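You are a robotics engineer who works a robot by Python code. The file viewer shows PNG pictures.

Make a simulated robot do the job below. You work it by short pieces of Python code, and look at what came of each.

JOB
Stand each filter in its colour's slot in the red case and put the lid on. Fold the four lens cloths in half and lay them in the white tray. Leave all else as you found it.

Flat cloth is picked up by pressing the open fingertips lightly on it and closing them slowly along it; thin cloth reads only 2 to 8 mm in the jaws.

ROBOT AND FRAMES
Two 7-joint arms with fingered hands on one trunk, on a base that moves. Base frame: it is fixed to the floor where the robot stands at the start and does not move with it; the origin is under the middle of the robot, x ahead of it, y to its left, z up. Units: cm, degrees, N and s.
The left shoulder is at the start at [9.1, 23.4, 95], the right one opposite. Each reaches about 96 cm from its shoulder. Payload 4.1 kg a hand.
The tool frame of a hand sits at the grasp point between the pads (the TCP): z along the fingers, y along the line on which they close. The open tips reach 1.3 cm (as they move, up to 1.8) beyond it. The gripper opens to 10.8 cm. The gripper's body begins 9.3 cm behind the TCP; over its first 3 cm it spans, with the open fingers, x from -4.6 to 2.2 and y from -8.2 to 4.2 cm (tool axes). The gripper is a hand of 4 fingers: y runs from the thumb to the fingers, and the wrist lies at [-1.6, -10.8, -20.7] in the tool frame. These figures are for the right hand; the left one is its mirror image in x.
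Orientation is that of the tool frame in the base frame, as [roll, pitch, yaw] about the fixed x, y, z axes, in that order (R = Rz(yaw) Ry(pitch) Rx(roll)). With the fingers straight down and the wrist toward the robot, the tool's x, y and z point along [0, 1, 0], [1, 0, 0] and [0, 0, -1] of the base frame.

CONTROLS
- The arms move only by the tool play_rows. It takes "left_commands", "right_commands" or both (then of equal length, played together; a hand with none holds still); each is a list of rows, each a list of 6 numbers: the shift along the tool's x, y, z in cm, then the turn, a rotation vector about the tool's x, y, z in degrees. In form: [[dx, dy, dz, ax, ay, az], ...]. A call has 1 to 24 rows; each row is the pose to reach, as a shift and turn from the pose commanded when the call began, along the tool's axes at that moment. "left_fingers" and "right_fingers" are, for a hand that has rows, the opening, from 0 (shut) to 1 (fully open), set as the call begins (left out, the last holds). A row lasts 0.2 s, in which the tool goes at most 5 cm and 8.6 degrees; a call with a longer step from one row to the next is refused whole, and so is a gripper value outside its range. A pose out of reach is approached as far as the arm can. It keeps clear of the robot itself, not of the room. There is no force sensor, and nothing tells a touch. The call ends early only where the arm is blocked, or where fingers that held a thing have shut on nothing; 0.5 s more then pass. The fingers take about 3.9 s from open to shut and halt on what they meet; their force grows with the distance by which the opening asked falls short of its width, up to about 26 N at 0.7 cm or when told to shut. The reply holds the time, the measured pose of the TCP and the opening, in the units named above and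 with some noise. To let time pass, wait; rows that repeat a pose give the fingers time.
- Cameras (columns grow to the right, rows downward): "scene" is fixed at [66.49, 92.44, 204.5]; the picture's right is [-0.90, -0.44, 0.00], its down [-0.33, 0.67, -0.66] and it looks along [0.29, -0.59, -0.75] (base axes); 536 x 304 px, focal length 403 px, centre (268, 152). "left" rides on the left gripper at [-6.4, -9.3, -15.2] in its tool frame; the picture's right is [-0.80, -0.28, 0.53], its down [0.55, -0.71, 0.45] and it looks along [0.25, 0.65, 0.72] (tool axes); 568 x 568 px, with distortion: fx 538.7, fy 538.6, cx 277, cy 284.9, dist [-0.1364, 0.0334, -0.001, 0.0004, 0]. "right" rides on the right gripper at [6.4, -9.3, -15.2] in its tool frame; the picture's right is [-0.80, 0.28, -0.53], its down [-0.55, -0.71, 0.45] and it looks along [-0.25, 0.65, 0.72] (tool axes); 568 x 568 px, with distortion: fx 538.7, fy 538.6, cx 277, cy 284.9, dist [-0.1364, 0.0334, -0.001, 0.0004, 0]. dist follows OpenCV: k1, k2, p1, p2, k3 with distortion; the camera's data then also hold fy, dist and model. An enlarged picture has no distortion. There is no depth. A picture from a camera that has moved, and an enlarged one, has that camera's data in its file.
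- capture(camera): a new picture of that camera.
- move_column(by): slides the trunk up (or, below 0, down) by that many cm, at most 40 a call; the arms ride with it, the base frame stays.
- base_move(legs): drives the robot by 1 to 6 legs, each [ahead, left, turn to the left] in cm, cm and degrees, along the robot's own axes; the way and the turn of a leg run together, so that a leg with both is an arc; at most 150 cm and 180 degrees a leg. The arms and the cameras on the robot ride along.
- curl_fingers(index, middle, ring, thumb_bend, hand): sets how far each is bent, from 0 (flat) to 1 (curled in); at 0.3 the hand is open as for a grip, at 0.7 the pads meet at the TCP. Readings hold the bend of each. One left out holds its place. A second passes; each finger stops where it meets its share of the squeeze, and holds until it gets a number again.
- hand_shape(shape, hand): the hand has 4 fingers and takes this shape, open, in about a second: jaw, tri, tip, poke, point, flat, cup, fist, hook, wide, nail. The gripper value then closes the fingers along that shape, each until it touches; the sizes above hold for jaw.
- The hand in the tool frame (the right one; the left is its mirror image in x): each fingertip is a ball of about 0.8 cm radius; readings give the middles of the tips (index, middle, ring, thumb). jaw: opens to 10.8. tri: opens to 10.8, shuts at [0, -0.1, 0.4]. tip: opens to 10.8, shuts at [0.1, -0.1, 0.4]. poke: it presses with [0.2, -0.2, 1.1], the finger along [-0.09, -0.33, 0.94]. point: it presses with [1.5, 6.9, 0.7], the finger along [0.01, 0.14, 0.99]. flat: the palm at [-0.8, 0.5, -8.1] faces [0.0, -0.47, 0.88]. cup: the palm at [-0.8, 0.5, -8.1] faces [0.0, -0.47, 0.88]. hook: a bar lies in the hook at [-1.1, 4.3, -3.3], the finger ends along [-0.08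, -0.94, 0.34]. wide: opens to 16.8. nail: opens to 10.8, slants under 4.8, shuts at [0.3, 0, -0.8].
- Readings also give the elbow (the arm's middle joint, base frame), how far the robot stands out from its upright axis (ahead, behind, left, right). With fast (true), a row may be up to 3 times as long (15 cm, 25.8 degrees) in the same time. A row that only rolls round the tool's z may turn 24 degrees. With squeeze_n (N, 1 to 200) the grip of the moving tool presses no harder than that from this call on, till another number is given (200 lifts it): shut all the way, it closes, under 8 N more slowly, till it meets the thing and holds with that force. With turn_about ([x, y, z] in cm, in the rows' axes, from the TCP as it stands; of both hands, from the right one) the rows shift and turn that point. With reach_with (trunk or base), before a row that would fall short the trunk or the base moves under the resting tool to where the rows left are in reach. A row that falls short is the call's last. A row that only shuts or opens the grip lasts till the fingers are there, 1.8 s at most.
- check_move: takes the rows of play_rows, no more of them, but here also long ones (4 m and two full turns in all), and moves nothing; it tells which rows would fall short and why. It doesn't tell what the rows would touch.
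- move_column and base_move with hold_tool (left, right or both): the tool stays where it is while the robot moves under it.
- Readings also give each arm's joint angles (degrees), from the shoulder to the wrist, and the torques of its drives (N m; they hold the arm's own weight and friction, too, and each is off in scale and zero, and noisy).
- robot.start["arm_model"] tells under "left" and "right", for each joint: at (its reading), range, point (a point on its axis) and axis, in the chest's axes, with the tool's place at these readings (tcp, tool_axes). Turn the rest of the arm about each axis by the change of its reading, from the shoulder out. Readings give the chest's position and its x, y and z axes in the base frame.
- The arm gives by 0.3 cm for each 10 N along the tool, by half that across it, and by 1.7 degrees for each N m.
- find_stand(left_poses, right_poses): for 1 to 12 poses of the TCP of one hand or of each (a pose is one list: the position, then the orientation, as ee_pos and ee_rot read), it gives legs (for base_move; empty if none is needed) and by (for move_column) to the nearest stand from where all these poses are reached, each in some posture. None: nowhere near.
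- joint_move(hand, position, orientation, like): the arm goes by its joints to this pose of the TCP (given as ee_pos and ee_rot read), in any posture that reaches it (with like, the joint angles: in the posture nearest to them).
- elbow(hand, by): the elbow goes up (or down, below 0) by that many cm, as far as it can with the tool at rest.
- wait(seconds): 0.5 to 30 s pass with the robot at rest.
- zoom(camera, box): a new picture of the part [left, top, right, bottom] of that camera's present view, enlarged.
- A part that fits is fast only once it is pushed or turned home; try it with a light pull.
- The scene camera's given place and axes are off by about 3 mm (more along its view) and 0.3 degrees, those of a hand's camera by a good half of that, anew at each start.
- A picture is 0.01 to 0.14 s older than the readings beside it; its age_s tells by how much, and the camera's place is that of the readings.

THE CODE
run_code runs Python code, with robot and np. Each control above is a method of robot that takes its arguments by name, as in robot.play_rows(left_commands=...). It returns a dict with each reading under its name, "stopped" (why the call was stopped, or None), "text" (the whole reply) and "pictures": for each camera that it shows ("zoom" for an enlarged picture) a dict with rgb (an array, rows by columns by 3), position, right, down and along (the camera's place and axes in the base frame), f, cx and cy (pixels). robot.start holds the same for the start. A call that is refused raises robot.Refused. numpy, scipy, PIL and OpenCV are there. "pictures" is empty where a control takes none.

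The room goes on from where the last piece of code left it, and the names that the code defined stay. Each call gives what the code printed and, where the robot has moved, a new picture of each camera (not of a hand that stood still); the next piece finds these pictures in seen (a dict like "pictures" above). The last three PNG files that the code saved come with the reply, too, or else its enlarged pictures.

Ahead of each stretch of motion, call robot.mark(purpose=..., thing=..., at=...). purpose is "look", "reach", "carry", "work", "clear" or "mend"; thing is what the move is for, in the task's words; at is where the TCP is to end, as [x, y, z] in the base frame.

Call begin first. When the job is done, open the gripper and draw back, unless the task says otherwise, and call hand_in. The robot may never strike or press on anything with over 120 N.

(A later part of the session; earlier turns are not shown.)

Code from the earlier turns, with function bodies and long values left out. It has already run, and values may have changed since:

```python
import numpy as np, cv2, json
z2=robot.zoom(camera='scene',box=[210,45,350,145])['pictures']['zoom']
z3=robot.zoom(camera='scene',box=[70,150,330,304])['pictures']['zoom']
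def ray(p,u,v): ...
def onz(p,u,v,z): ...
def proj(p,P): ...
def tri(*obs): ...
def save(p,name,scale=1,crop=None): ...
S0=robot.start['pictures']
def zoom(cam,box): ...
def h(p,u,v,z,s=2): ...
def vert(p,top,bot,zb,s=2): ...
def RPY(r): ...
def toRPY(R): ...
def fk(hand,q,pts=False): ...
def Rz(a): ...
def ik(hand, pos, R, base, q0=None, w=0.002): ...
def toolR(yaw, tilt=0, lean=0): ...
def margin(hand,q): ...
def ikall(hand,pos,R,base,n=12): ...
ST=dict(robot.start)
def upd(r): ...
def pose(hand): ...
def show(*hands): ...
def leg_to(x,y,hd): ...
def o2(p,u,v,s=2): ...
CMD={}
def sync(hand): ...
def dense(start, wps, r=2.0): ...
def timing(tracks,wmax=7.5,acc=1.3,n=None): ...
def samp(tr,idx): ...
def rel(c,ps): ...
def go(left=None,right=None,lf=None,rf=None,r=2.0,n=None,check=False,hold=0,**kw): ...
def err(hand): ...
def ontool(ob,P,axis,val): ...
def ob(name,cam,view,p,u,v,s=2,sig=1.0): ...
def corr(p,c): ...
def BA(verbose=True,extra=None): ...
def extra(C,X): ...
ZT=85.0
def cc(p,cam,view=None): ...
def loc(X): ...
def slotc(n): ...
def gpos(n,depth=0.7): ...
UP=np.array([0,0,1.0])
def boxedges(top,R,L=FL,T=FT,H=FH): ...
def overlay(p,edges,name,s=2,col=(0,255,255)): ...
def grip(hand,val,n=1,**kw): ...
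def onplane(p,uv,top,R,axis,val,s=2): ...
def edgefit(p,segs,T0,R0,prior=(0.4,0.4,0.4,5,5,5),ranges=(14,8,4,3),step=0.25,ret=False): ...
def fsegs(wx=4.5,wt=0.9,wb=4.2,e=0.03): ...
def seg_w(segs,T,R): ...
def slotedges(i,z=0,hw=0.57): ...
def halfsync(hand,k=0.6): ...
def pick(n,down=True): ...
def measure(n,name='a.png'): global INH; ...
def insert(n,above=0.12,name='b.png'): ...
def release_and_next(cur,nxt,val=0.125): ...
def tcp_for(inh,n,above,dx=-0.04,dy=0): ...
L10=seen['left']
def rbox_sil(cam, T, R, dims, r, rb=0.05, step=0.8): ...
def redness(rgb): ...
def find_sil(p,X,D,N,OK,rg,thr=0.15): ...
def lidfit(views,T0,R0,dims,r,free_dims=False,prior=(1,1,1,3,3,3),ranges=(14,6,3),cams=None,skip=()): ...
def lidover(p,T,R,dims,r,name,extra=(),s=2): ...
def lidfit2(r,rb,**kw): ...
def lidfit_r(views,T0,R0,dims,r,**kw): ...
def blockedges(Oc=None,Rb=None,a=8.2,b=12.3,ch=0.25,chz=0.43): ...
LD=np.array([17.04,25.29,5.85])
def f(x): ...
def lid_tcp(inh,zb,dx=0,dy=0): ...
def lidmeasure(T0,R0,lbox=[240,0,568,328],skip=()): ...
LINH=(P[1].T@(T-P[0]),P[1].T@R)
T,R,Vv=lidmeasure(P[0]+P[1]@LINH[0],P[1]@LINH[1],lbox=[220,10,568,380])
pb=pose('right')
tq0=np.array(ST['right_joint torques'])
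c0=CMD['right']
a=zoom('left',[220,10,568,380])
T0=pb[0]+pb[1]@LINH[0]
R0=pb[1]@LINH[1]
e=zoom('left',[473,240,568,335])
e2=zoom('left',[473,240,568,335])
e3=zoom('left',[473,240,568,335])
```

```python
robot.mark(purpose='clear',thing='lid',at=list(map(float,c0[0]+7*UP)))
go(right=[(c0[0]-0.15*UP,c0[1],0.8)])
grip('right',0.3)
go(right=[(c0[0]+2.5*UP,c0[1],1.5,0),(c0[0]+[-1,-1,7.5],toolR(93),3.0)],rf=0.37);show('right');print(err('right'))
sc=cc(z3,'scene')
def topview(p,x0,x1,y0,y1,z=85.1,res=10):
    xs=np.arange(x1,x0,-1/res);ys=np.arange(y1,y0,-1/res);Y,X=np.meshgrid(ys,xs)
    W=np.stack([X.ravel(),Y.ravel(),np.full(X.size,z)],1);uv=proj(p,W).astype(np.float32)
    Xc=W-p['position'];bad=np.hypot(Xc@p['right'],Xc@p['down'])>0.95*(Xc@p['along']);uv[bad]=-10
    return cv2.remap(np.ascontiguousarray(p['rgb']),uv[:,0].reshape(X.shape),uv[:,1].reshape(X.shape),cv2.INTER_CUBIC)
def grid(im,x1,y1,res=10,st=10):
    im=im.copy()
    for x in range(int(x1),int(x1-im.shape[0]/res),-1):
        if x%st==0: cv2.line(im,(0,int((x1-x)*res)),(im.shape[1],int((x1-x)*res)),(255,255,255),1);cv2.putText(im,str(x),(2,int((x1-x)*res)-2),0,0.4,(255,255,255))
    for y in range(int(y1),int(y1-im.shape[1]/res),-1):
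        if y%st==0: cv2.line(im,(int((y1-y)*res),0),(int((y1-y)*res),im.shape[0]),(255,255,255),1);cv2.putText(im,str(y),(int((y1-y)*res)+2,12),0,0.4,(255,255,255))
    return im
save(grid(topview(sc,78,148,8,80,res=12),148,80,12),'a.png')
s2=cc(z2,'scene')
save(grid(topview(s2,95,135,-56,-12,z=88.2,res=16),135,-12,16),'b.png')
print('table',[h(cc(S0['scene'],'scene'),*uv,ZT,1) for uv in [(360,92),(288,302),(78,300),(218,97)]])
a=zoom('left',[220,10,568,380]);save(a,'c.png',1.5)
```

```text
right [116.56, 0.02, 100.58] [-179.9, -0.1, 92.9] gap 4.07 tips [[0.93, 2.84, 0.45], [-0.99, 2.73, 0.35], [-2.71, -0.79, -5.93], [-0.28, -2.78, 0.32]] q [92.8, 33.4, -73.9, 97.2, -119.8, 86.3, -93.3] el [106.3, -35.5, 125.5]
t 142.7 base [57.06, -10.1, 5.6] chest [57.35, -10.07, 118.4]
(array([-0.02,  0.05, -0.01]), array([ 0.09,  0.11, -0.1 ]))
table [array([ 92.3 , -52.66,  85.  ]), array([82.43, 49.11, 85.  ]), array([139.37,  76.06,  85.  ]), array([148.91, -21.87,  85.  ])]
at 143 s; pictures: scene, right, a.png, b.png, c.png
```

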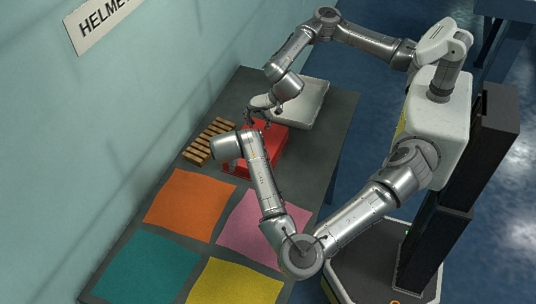

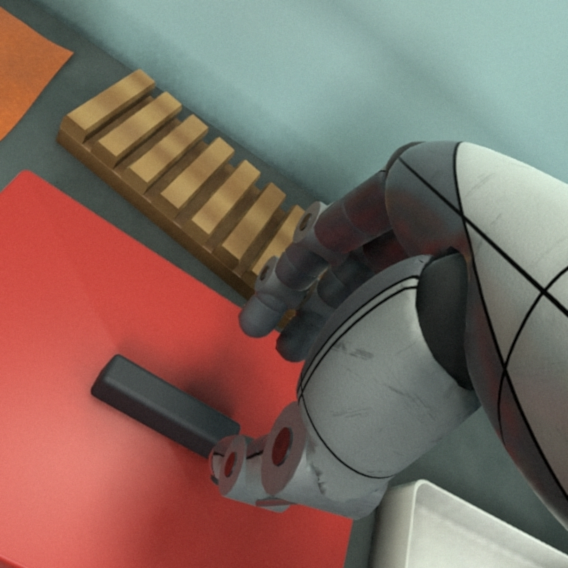

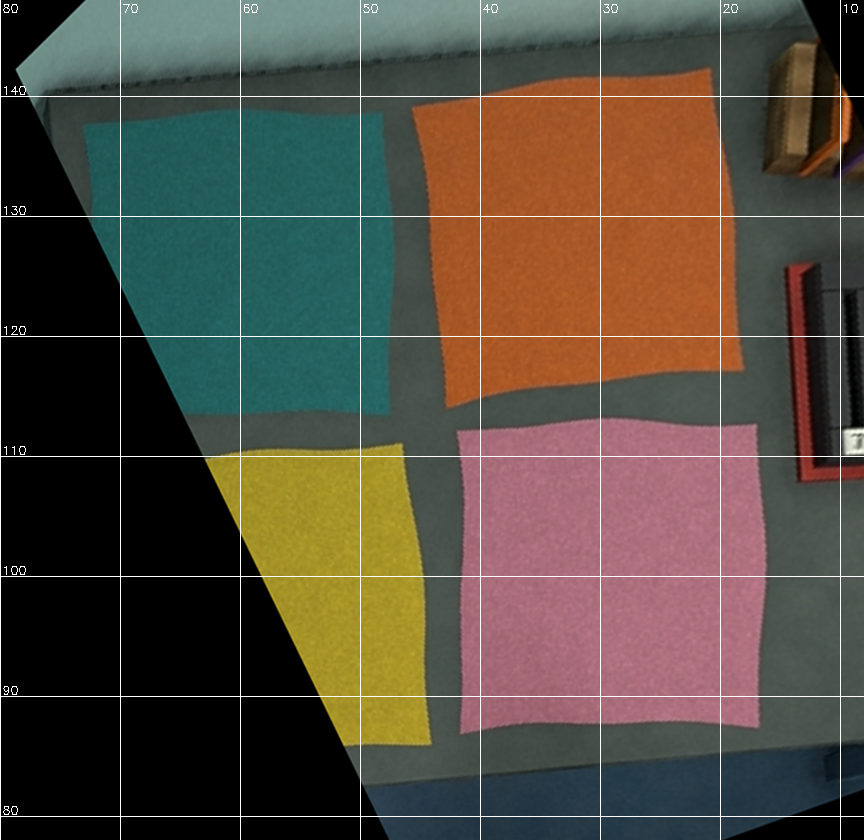

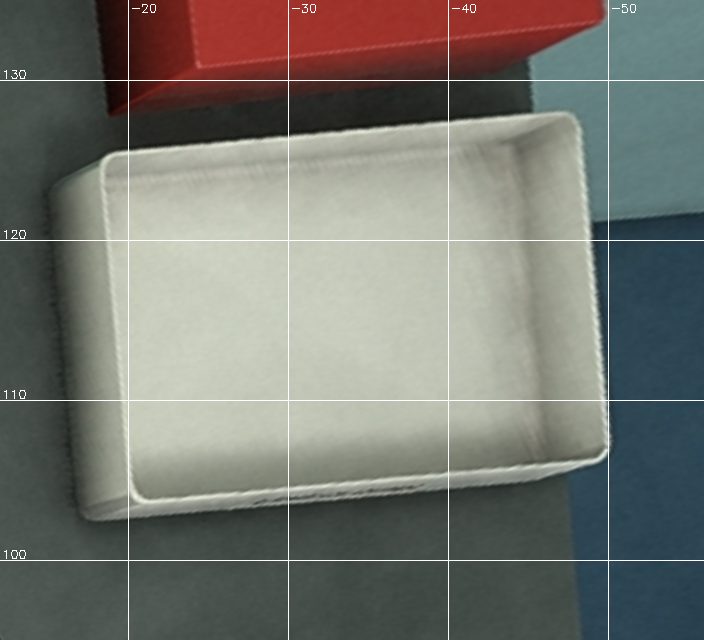

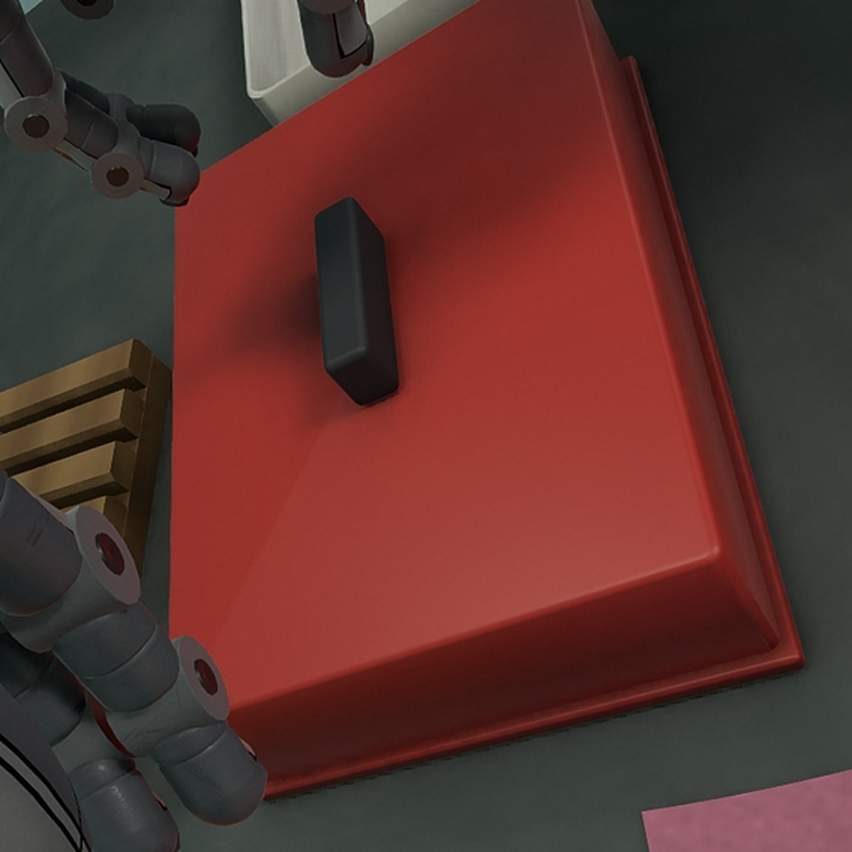

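```python
U=Rz(5.6)[:,0];Vv_=Rz(5.6)[:,1]
CL=dict(pink=(np.array([100.1,28.8,ZT]),1.0),orange=(np.array([128.2,31.4,ZT]),7.0),teal=(np.array([125.7,59.8,ZT]),2.0),yellow=(np.array([97.5,57.2,ZT]),5.0))
HS=10.7
def pair(c,yaw,z,lean=-1.5,hs=None,du=0):
    hs=HS if hs is None else hs;R=toolR(90+yaw,0,lean);Rw=Rz(yaw)
    return [(np.r_[(c+Rw@[du,s*hs,0])[:2],z],R) for s in(1,-1)]
c,yaw=CL['pink'];b=c-55*U
robot.mark(purpose='reach',thing='pink lens cloth',at=[float(c[0]),float(c[1]+HS),86.2])
r=upd(robot.base_move(legs=[leg_to(b[0],b[1],5.6)]));show('left','right');sync('left');sync('right')
A,B=pair(c,yaw,90.5)
rr=go(left=[(*A,3.5)],right=[(*B,3.5)],check=True)
A2,B2=pair(c,yaw,86.2)
rr=go(left=[(*A,3.5),(*A2,2)],right=[(*B,3.5),(*B2,2)],check=True)
```

```text
left [102.75, 57.64, 103.94] [180.0, -5.7, 25.5] gap 1.22 tips [[-0.9, 1.39, 0.41], [0.91, 1.37, 0.42], [2.69, -0.78, -5.98], [0.06, -1.55, 0.23]] q [49.3, 70.2, -29.3, 115.1, 97.2, -72.5, -20.7] el [68.3, 82.8, 114.8]
right [104.88, 34.35, 100.57] [-179.9, -0.1, 92.9] gap 4.07 tips [[0.93, 2.84, 0.45], [-0.99, 2.73, 0.35], [-2.71, -0.79, -5.93], [-0.28, -2.78, 0.32]] q [92.8, 33.4, -74.0, 97.2, -119.8, 86.3, -93.3] el [94.5, -1.1, 125.5]
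t 145.7 base [45.25, 23.89, 5.6] chest [45.66, 24.31, 118.4]
12 rows; every row is in reach
left fingertips at the last pose, as now bent (base frame): [[101.3, 38.6, 90.1], [101.3, 40.4, 90.1], [98.9, 42.1, 96.5], [98.4, 39.4, 90.1]]
right fingertips at the last pose, as now bent (base frame): [[103.0, 19.1, 90.1], [103.0, 17.2, 90.1], [99.3, 15.4, 96.4], [97.5, 17.9, 90.1]]
14 rows; every row is in reach
left fingertips at the last pose, as now bent (base frame): [[101.3, 38.6, 85.8], [101.3, 40.4, 85.8], [98.9, 42.1, 92.2], [98.4, 39.4, 85.8]]
right fingertips at the last pose, as now bent (base frame): [[103.0, 19.1, 85.8], [103.0, 17.2, 85.8], [99.4, 15.4, 92.1], [97.5, 17.9, 85.8]]
at 146 s; pictures: scene, right, left
```

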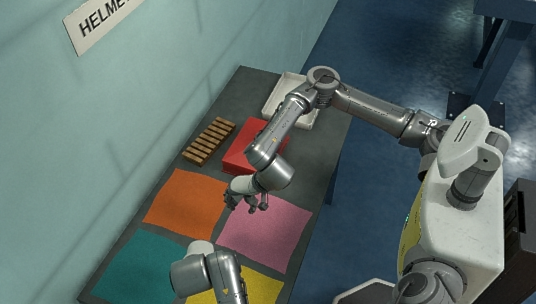

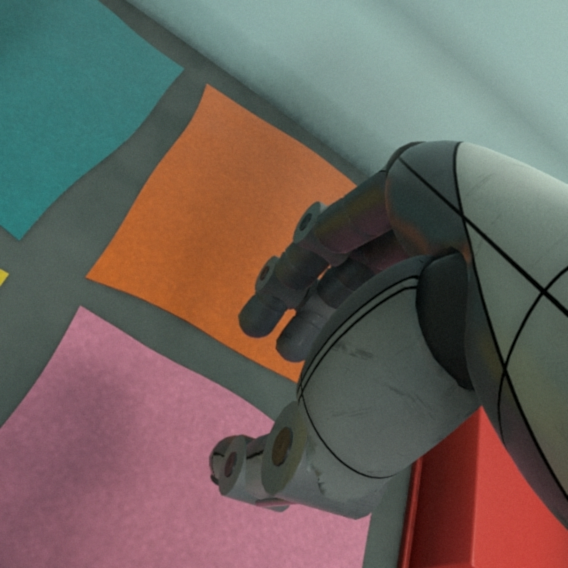

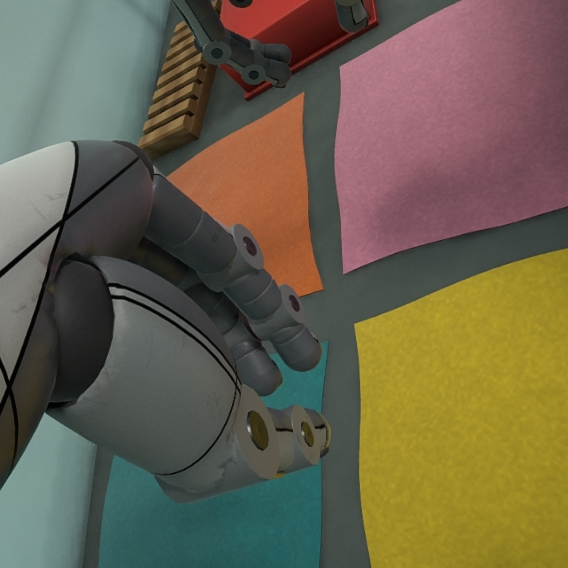

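```python
Lp=cc(seen['left'],'left');Rp=cc(seen['right'],'right')
for nm,a,b,s_ in [('pink FL',(343,274),(80,305),(299,185)),('orange NL',(323,290),(86,277),(286,184)),('yellow FR',(355,323),(9,274),(289,210)),('teal NR',(327,341),(20,239),(272,208))]:
    print(nm,tri((Lp,*a),(Rp,*b),(sc,*s_)))
print('pink FR',tri((Lp,340,66),(sc,365,75)),'orange FL',tri((Rp,207,84),(sc,154,142)),'teal FR',tri((Rp,184,70),(sc,147,155)))
print('tray',tri((cc(L10,'left'),441,92),(s2,360,243)),tri((cc(L10,'left'),172,131),(s2,281,81)),tri((cc(L10,'left'),298,1),(s2,419,111)))
CL['pink']=(np.array([99.8,29.25,ZT]),0.9);CL['orange']=(np.array([128.15,31.8,ZT]),6.9)
c,yaw=CL['pink'];A,B=pair(c,yaw,89.0)
r=go(left=[(*A,3.5)],right=[(*B,3.5)],lf=0.37);show('left','right');print(err('left'),err('right'))
save(grid(topview(Lp,78,148,8,80,res=12),148,80,12),'a.png')
```

```text
pink FL (array([111.94,  41.87,  85.13]), [0.11, 0.09, 0.18])
orange NL (array([114.02,  42.67,  84.94]), [0.11, 0.06, 0.13])
yellow FR (array([111.02,  46.4 ,  84.94]), [0.06, 0.05, 0.1])
teal NR (array([113.6 ,  47.38,  84.93]), [0.03, 0.04, 0.05])
pink FR (array([112.4 ,  17.16,  85.28]), [0.02, 0.02]) orange FL (array([139.01,  45.63,  85.03]), [0.13, 0.13]) teal FR (array([138.62,  48.14,  84.87]), [0.19, 0.19])
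tray (array([106.81, -31.07,  71.85]), [3.71, 3.71]) (array([138.59, -71.23,  68.65]), [0.35, 0.35]) (array([111.54, -74.67,  66.35]), [2.2, 2.2])
left [99.61, 39.84, 89.06] [178.4, -0.1, 90.8] gap 3.67 tips [[-0.91, 2.73, 0.36], [0.83, 2.68, 0.39], [2.69, -0.78, -5.98], [0.17, -2.79, 0.38]] q [40.6, 38.4, -54.4, 130.9, 20.9, -98.3, 70.9] el [74.4, 69.8, 96.9]
right [99.94, 18.58, 88.98] [178.6, -0.3, 91.0] gap 4.07 tips [[0.93, 2.84, 0.45], [-0.99, 2.73, 0.35], [-2.71, -0.79, -5.93], [-0.28, -2.78, 0.32]] q [79.3, 51.6, -82.1, 121.7, -134.6, 81.7, -82.2] el [91.2, -14.9, 120.2]
t 149.3 base [45.25, 23.88, 5.6] chest [45.63, 24.17, 118.4]
(array([-0.02, -0.11,  0.06]), array([ 0.1, -0.1, -0.1])) (array([-0.03,  0.03, -0.02]), array([0.3, 0.1, 0.1]))
at 149 s; pictures: scene, right, left, a.png
```

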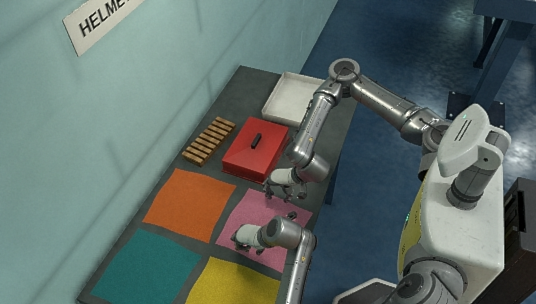

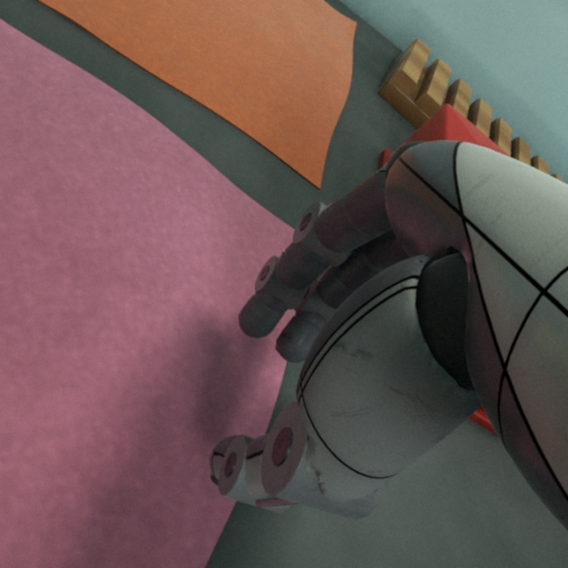

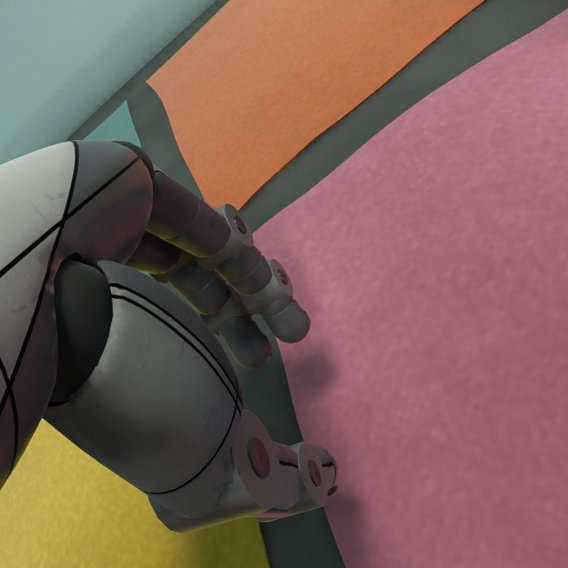

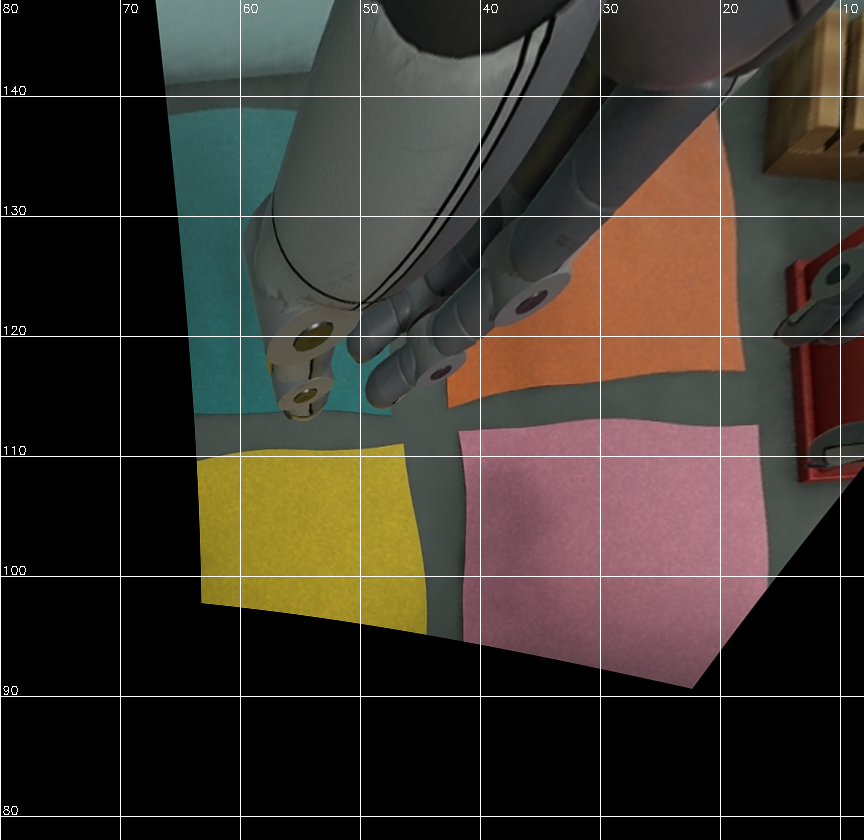

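```python
def grip2(val,n=1,**kw):
    z=[[0.0]*6]*n
    return upd(robot.play_rows(left_commands=z,right_commands=z,left_fingers=float(val),right_fingers=float(val),**kw))
halfsync('left');halfsync('right')
A,B=pair(c+[0,-0.15,0],yaw,86.0,lean=-0.7)
r=go(left=[(*A,0.8)],right=[(*B,0.8)]);show('left','right');print(err('left'),err('right'))
a1=robot.capture(camera='left')['pictures']['left'];b1=robot.capture(camera='right')['pictures']['right']
save(np.hstack([b1['rgb'],a1['rgb']]),'a.png')
robot.mark(purpose='work',thing='pink lens cloth',at=list(map(float,A[0])))
r=grip2(0,squeeze_n=7);show('left','right');print(err('left'),err('right'))
zs=zoom('scene',[200,170,330,270]);save(zs,'b.png',2)
```

```text
left [99.58, 39.83, 86.36] [179.5, 0.3, 90.8] gap 3.74 tips [[-0.91, 2.73, 0.36], [0.83, 2.68, 0.39], [2.69, -0.78, -5.98], [0.26, -2.73, 0.4]] q [38.4, 38.0, -55.5, 128.2, 19.4, -95.1, 70.2] el [73.4, 69.8, 95.8]
right [99.93, 18.44, 86.33] [179.4, -0.1, 91.0] gap 4.1 tips [[0.93, 2.84, 0.45], [-0.99, 2.73, 0.35], [-2.71, -0.79, -5.93], [-0.28, -2.78, 0.32]] q [76.9, 50.4, -83.5, 119.9, -137.0, 80.2, -82.2] el [91.2, -14.7, 118.5]
t 150.7 base [45.25, 23.89, 5.6] chest [45.45, 24.16, 118.43]
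(array([-0.05,  0.03,  0.36]), array([-0.3,  0.2, -0.1])) (array([-0.04,  0.04,  0.33]), array([0.1, 0.1, 0.1]))
STOPPED: stopped in row 1 (right hand): the held thing left the tool; the commanded pose is now the measured one
left [99.56, 39.83, 86.25] [179.6, 0.0, 90.7] gap 0.29 tips [[-0.92, -0.24, 0.29], [1.1, 0.17, 0.19], [2.7, -0.55, -7.09], [-0.08, -1.22, 0.21]] q [38.5, 38.0, -55.7, 128.3, 19.4, -95.4, 70.2] el [73.4, 69.7, 95.8]
right [99.97, 18.39, 86.32] [179.6, -0.1, 91.1] gap 0.0 tips [[0.82, -0.46, 0.16], [-0.99, -0.29, 0.2], [-2.73, -0.68, -6.53], [0.0, -1.38, 0.28]] q [77.0, 50.6, -83.5, 119.9, -136.6, 80.1, -82.4] el [91.2, -14.7, 118.6]
t 154.2 base [45.26, 23.89, 5.6] chest [45.57, 24.14, 118.38]
(array([-0.07,  0.03,  0.25]), array([-0. ,  0.3, -0.2])) (array([ 0.  , -0.01,  0.32]), array([0.09, 0.3 , 0.2 ]))
at 154 s; pictures: scene, right, left, a.png, b.png
```

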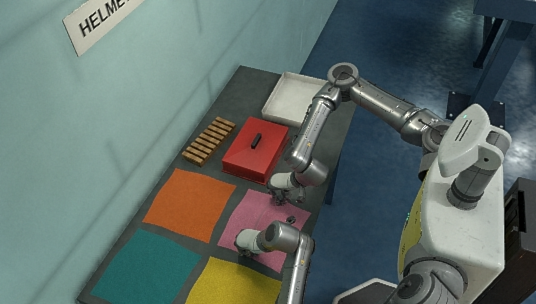

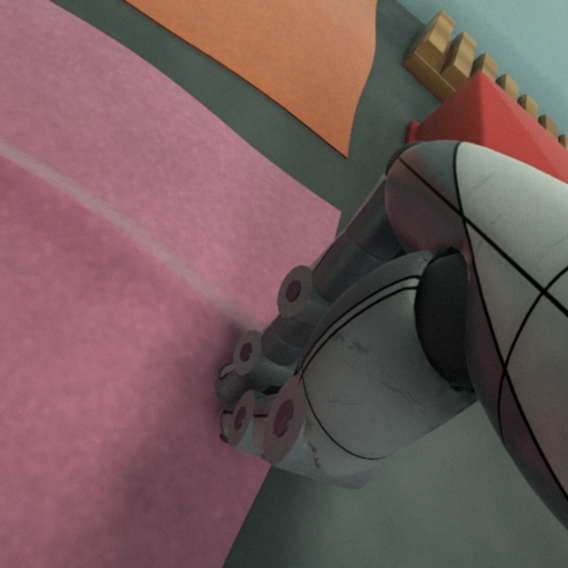

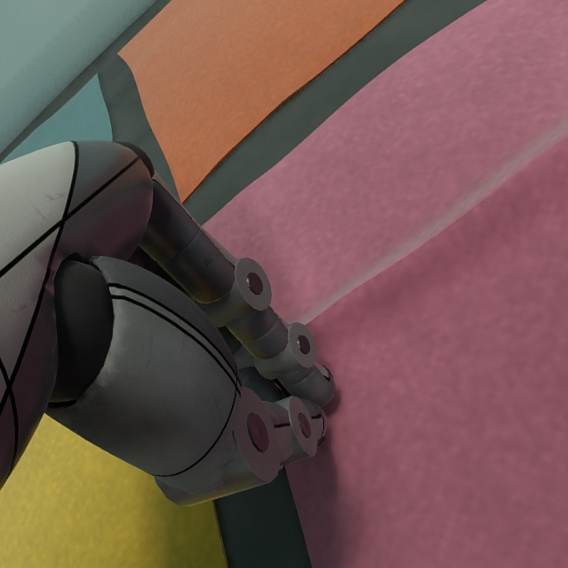

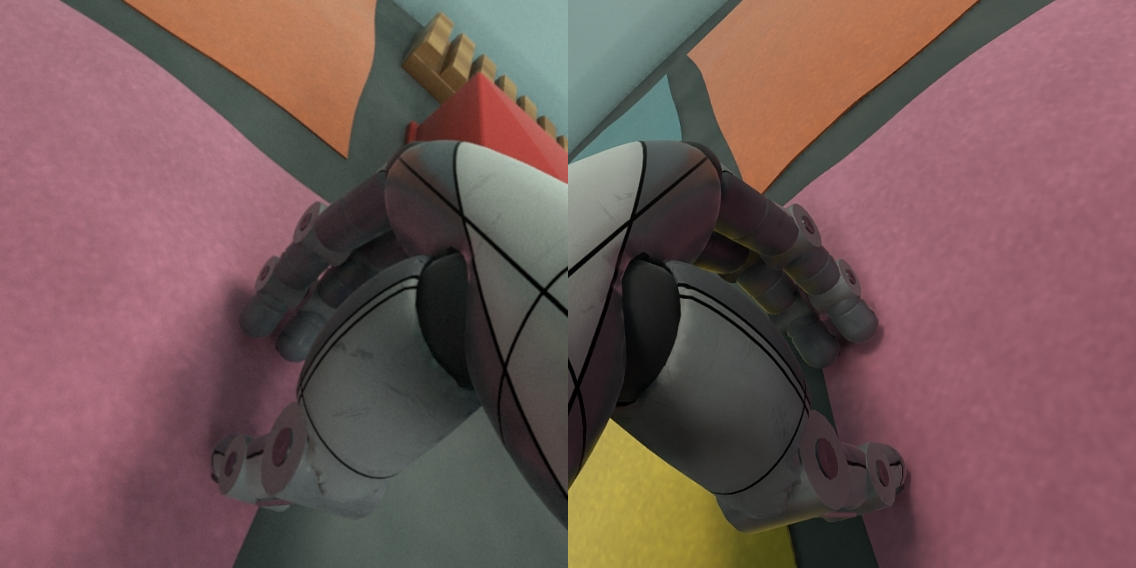

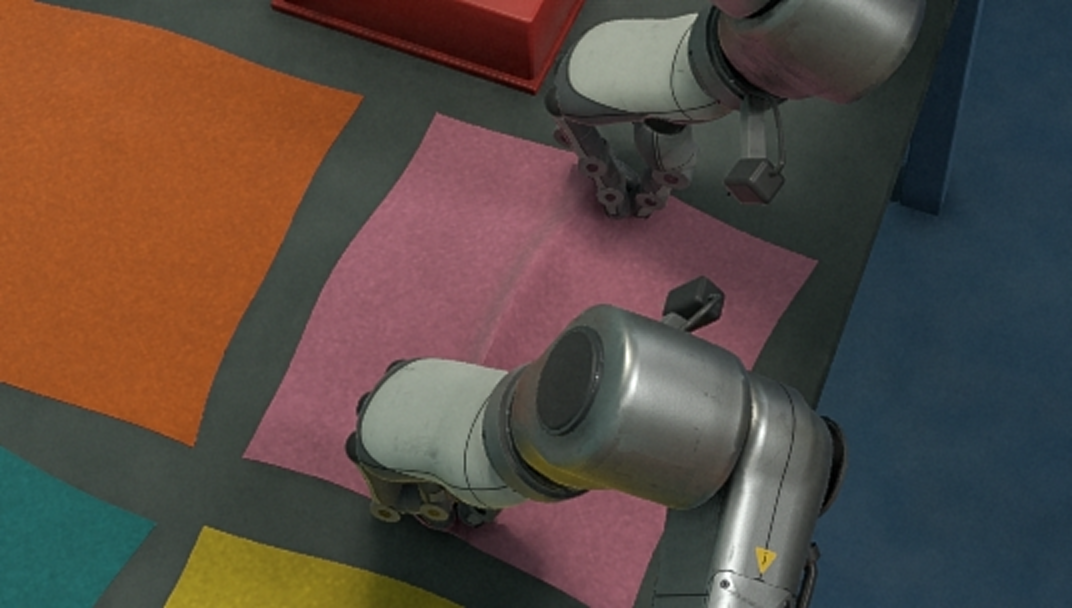

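```python
za=zoom('right',[150,260,370,480]);zb=zoom('left',[200,260,420,480])
save(np.clip(np.hstack([za['rgb'],zb['rgb']])*1.7,0,255).astype(np.uint8),'a.png',1.3)
zs=zoom('scene',[240,180,310,225]);save(np.clip(zs['rgb']*1.4,0,255).astype(np.uint8),'b.png',2)
s=zoom('scene',[190,170,330,290])
save(np.hstack([grid(topview(cc(s,'scene'),82,118,12,48,res=15),118,48,15,5),grid(topview(sc,82,118,12,48,res=15),118,48,15,5)]),'c.png')
print(ST['left_bend'],ST['right_bend'])
```

```text
[0.72, 0.72, 1.0, 0.65] [0.72, 0.73, 0.98, 0.65]
at 154 s; pictures: a.png, b.png, c.png
```

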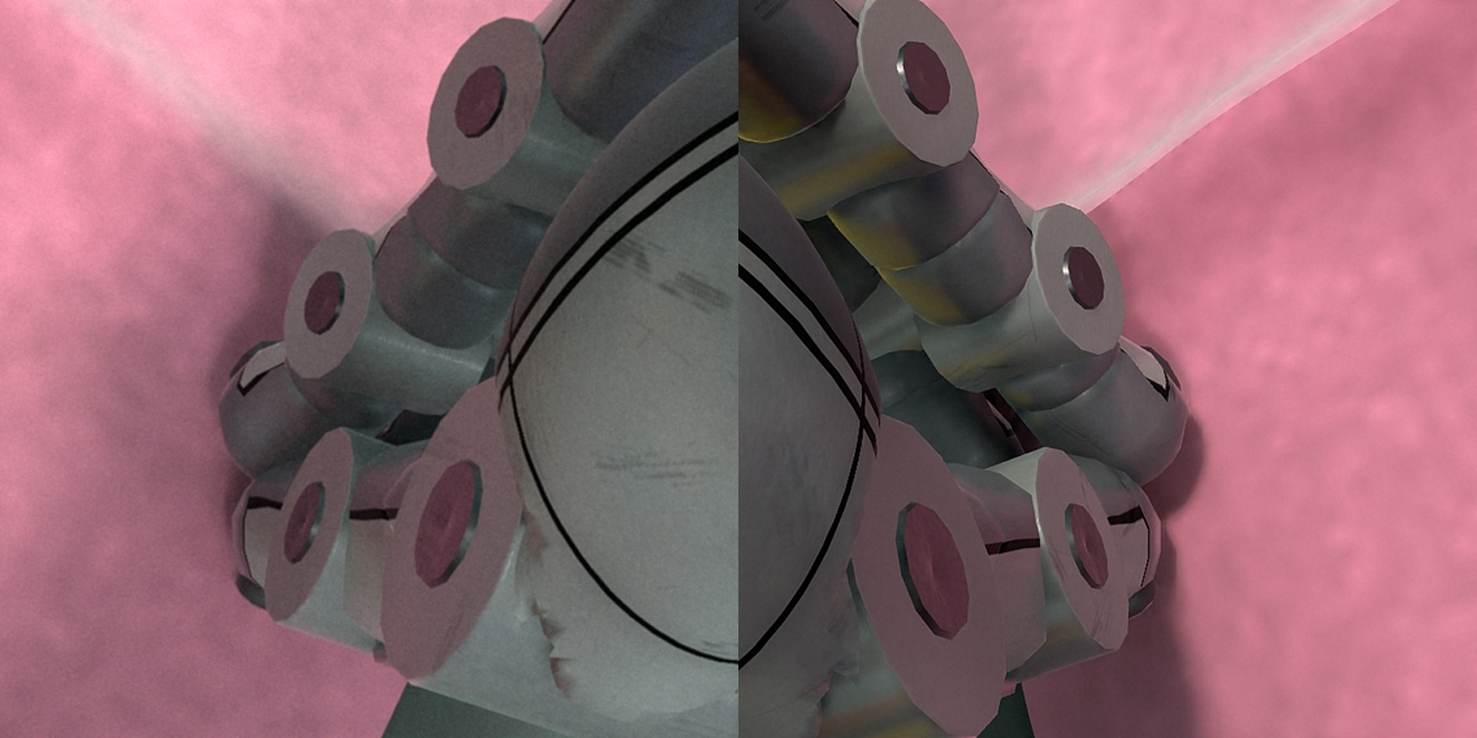

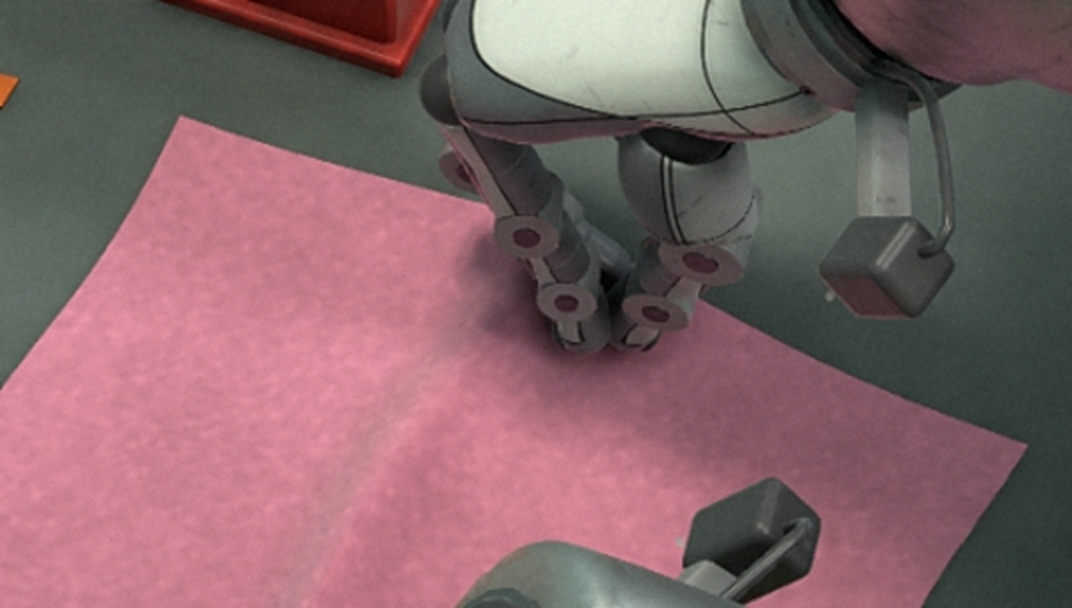

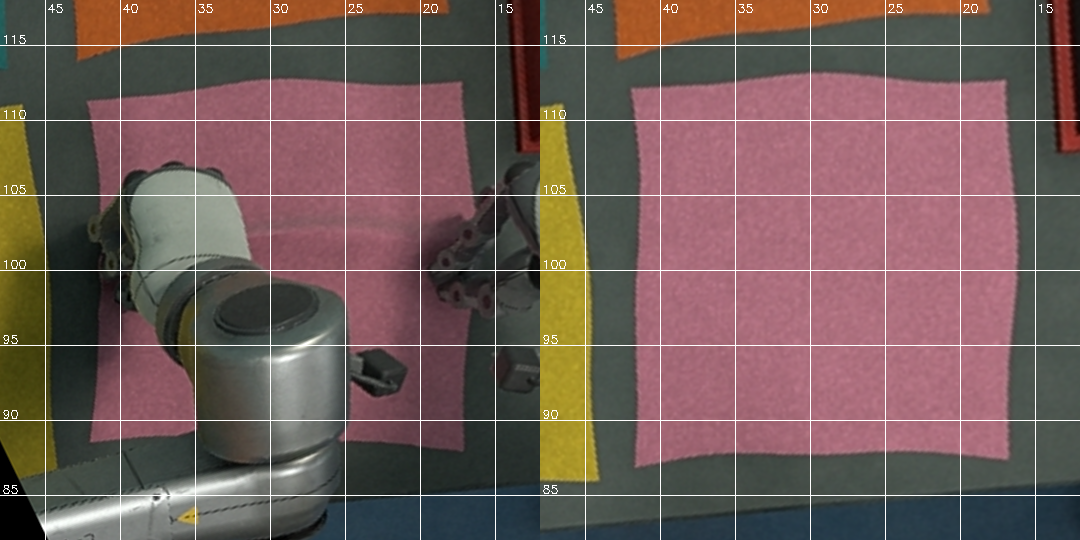

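```python
sync('left');sync('right')
robot.mark(purpose='mend',thing='pink lens cloth',at=list(map(float,CMD['left'][0])))
A=(CMD['left'][0]-0.12*UP,CMD['left'][1]);B=(CMD['right'][0]-0.15*UP,CMD['right'][1])
r=go(left=[(*A,0.2)],right=[(*B,0.2)],lf=0.5,rf=0.5,hold=9,squeeze_n=20);show('left','right');print(err('left'),err('right'))
s=zoom('scene',[190,170,330,290])
save(np.hstack([grid(topview(cc(s,'scene'),82,118,12,48,res=15),118,48,15,5),grid(topview(sc,82,118,12,48,res=15),118,48,15,5)]),'c.png')
```

```text
left [99.55, 39.79, 86.39] [179.2, 0.1, 90.8] gap 5.29 tips [[-1.03, 3.47, 0.35], [1.04, 3.43, 0.39], [2.63, -0.79, -6.08], [0.29, -3.44, 0.3]] q [38.4, 38.0, -55.8, 128.5, 18.9, -95.4, 70.3] el [73.4, 69.7, 95.7]
right [100.12, 18.42, 86.33] [179.4, -0.1, 91.0] gap 5.4 tips [[0.92, 3.52, 0.37], [-0.97, 3.54, 0.4], [-2.75, -0.77, -6.07], [-0.25, -3.29, 0.31]] q [77.0, 50.5, -83.5, 119.7, -136.9, 80.1, -82.3] el [91.2, -14.7, 118.6]
t 156.8 base [45.25, 23.89, 5.6] chest [45.53, 24.15, 118.4]
(array([-0.01, -0.04,  0.26]), array([-0.09, -0.4 ,  0.1 ])) (array([0.15, 0.03, 0.16]), array([ 0. , -0.2, -0.1]))
at 157 s; pictures: scene, right, left, c.png
```

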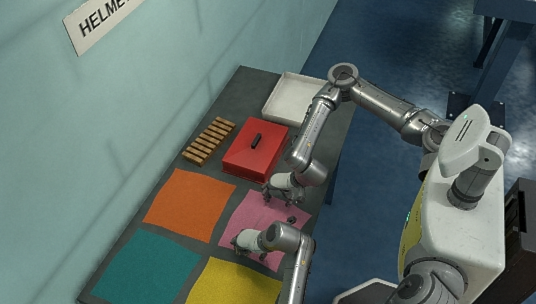

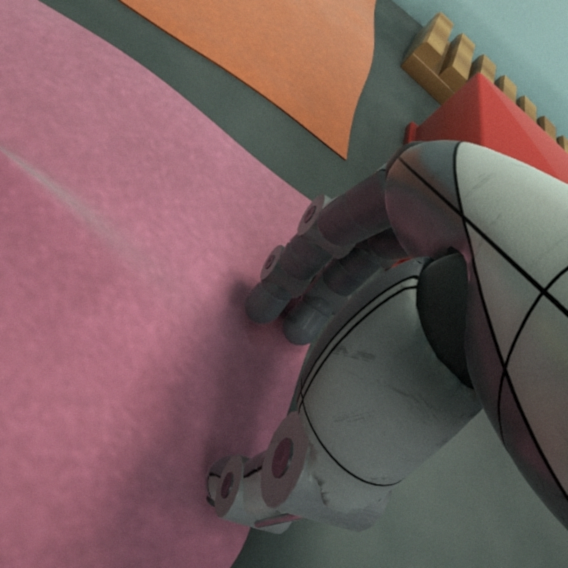

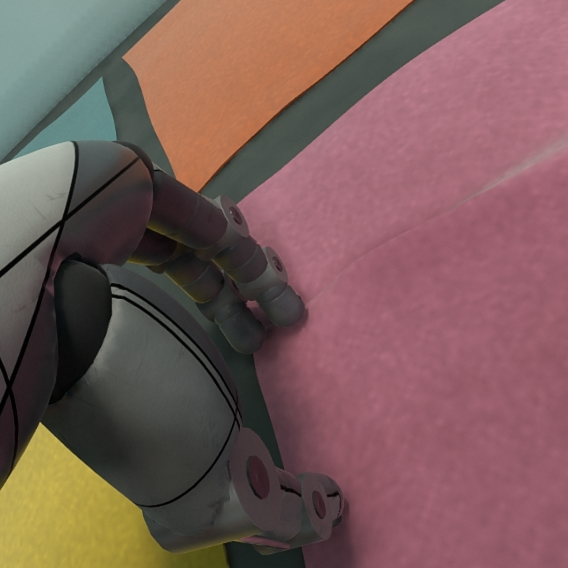

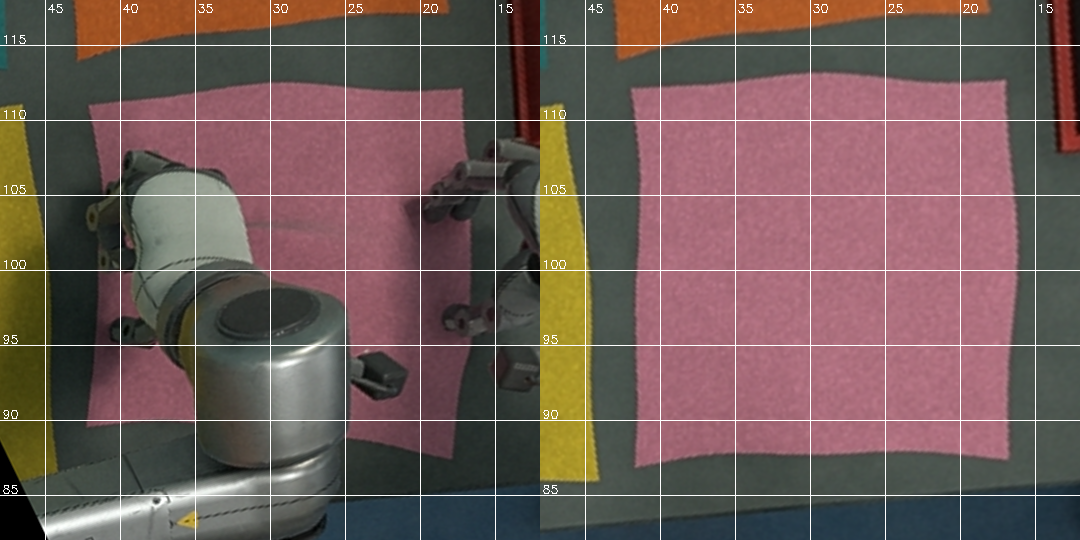

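```python
za=zoom('left',[200,100,568,468]);save(np.clip(za['rgb']*1.6,0,255).astype(np.uint8),'a.png',2)
zs=zoom('scene',[212,222,301,280]);save(np.clip(zs['rgb']*1.4,0,255).astype(np.uint8),'b.png',2)
lt=cc(seen['left'],'left');rt=cc(seen['right'],'right')
save(np.hstack([grid(topview(lt,88,118,12,48,res=15),118,48,15,5),grid(topview(rt,88,118,12,48,res=15),118,48,15,5)]),'c.png')
```

```text
at 157 s; pictures: a.png, b.png, c.png
```

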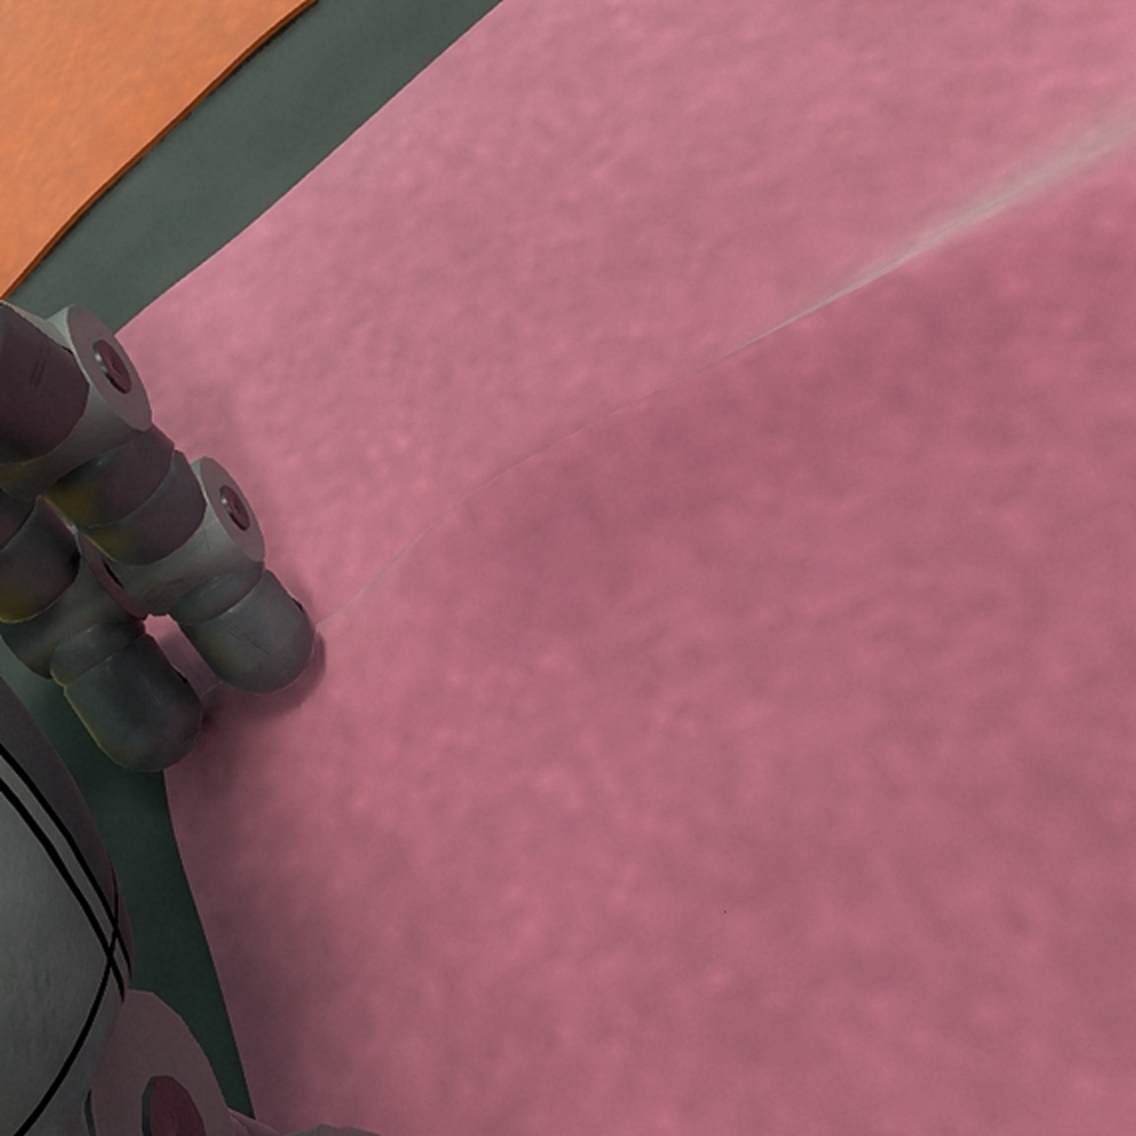

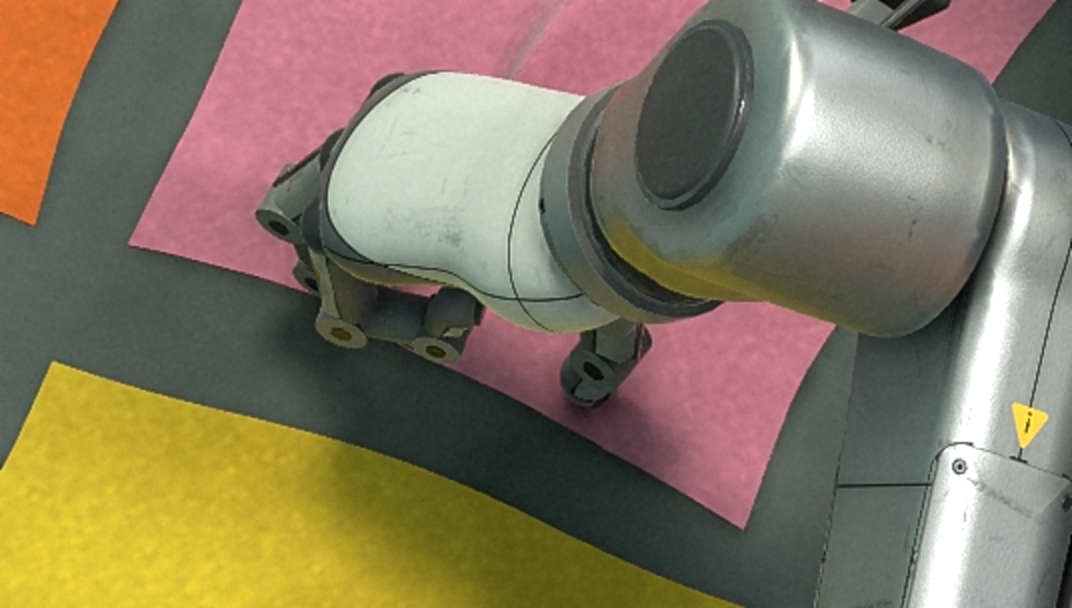

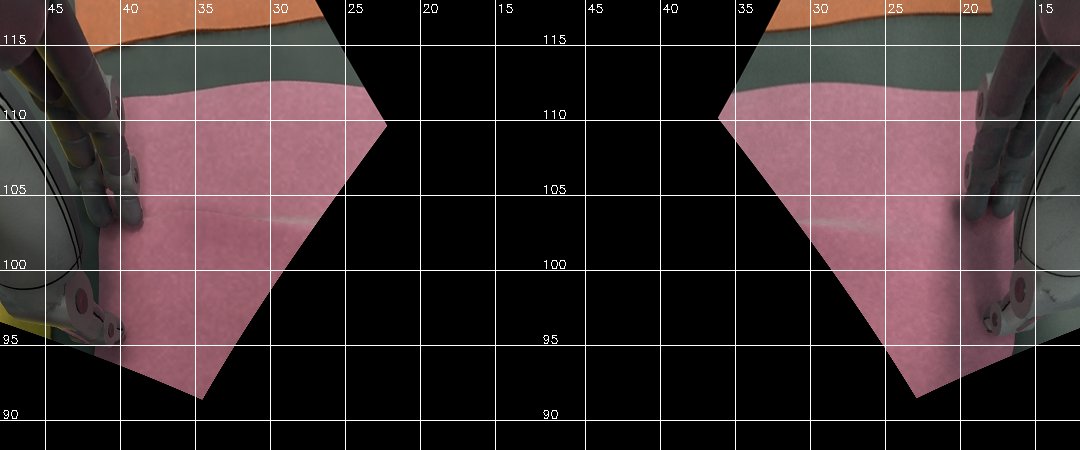

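```python
p,R=CMD['left'];th=np.array([0.29,-3.44,1.2]);W=p+R@th
R2_=R@RPY([-7,0,0]);p2=W-R2_@th
go(left=[(p2,R2_,1.0)]);print(err('left'))
go(left=[(p2+[-1.9,0,0.12],R2_,0.3)],lf=0.85,hold=1);show('left');print(err('left'))
s=zoom('scene',[190,170,330,290]);lt=cc(robot.capture(camera='left')['pictures']['left'],'left')
save(np.hstack([grid(topview(cc(s,'scene'),82,118,12,48,res=15),118,48,15,5),grid(topview(lt,82,118,12,48,res=15),118,48,15,5)]),'c.png')
```

```text
(array([-0.12, -0.05,  0.26]), array([-0.1,  0.3, -0.1]))
left [97.27, 39.83, 86.74] [173.0, 0.1, 90.7] gap 9.07 tips [[-0.96, 5.35, 0.5], [0.94, 5.38, 0.39], [2.63, -0.79, -6.08], [0.74, -5.65, 0.15]] q [34.6, 38.9, -58.6, 133.4, 8.6, -95.1, 71.8] el [71.1, 70.4, 94.4]
t 161.1 base [45.24, 23.89, 5.6] chest [45.42, 24.15, 118.41]
(array([-0.22,  0.  ,  0.08]), array([-0.1,  0.4, -0. ]))
at 161 s; pictures: scene, left, c.png
```

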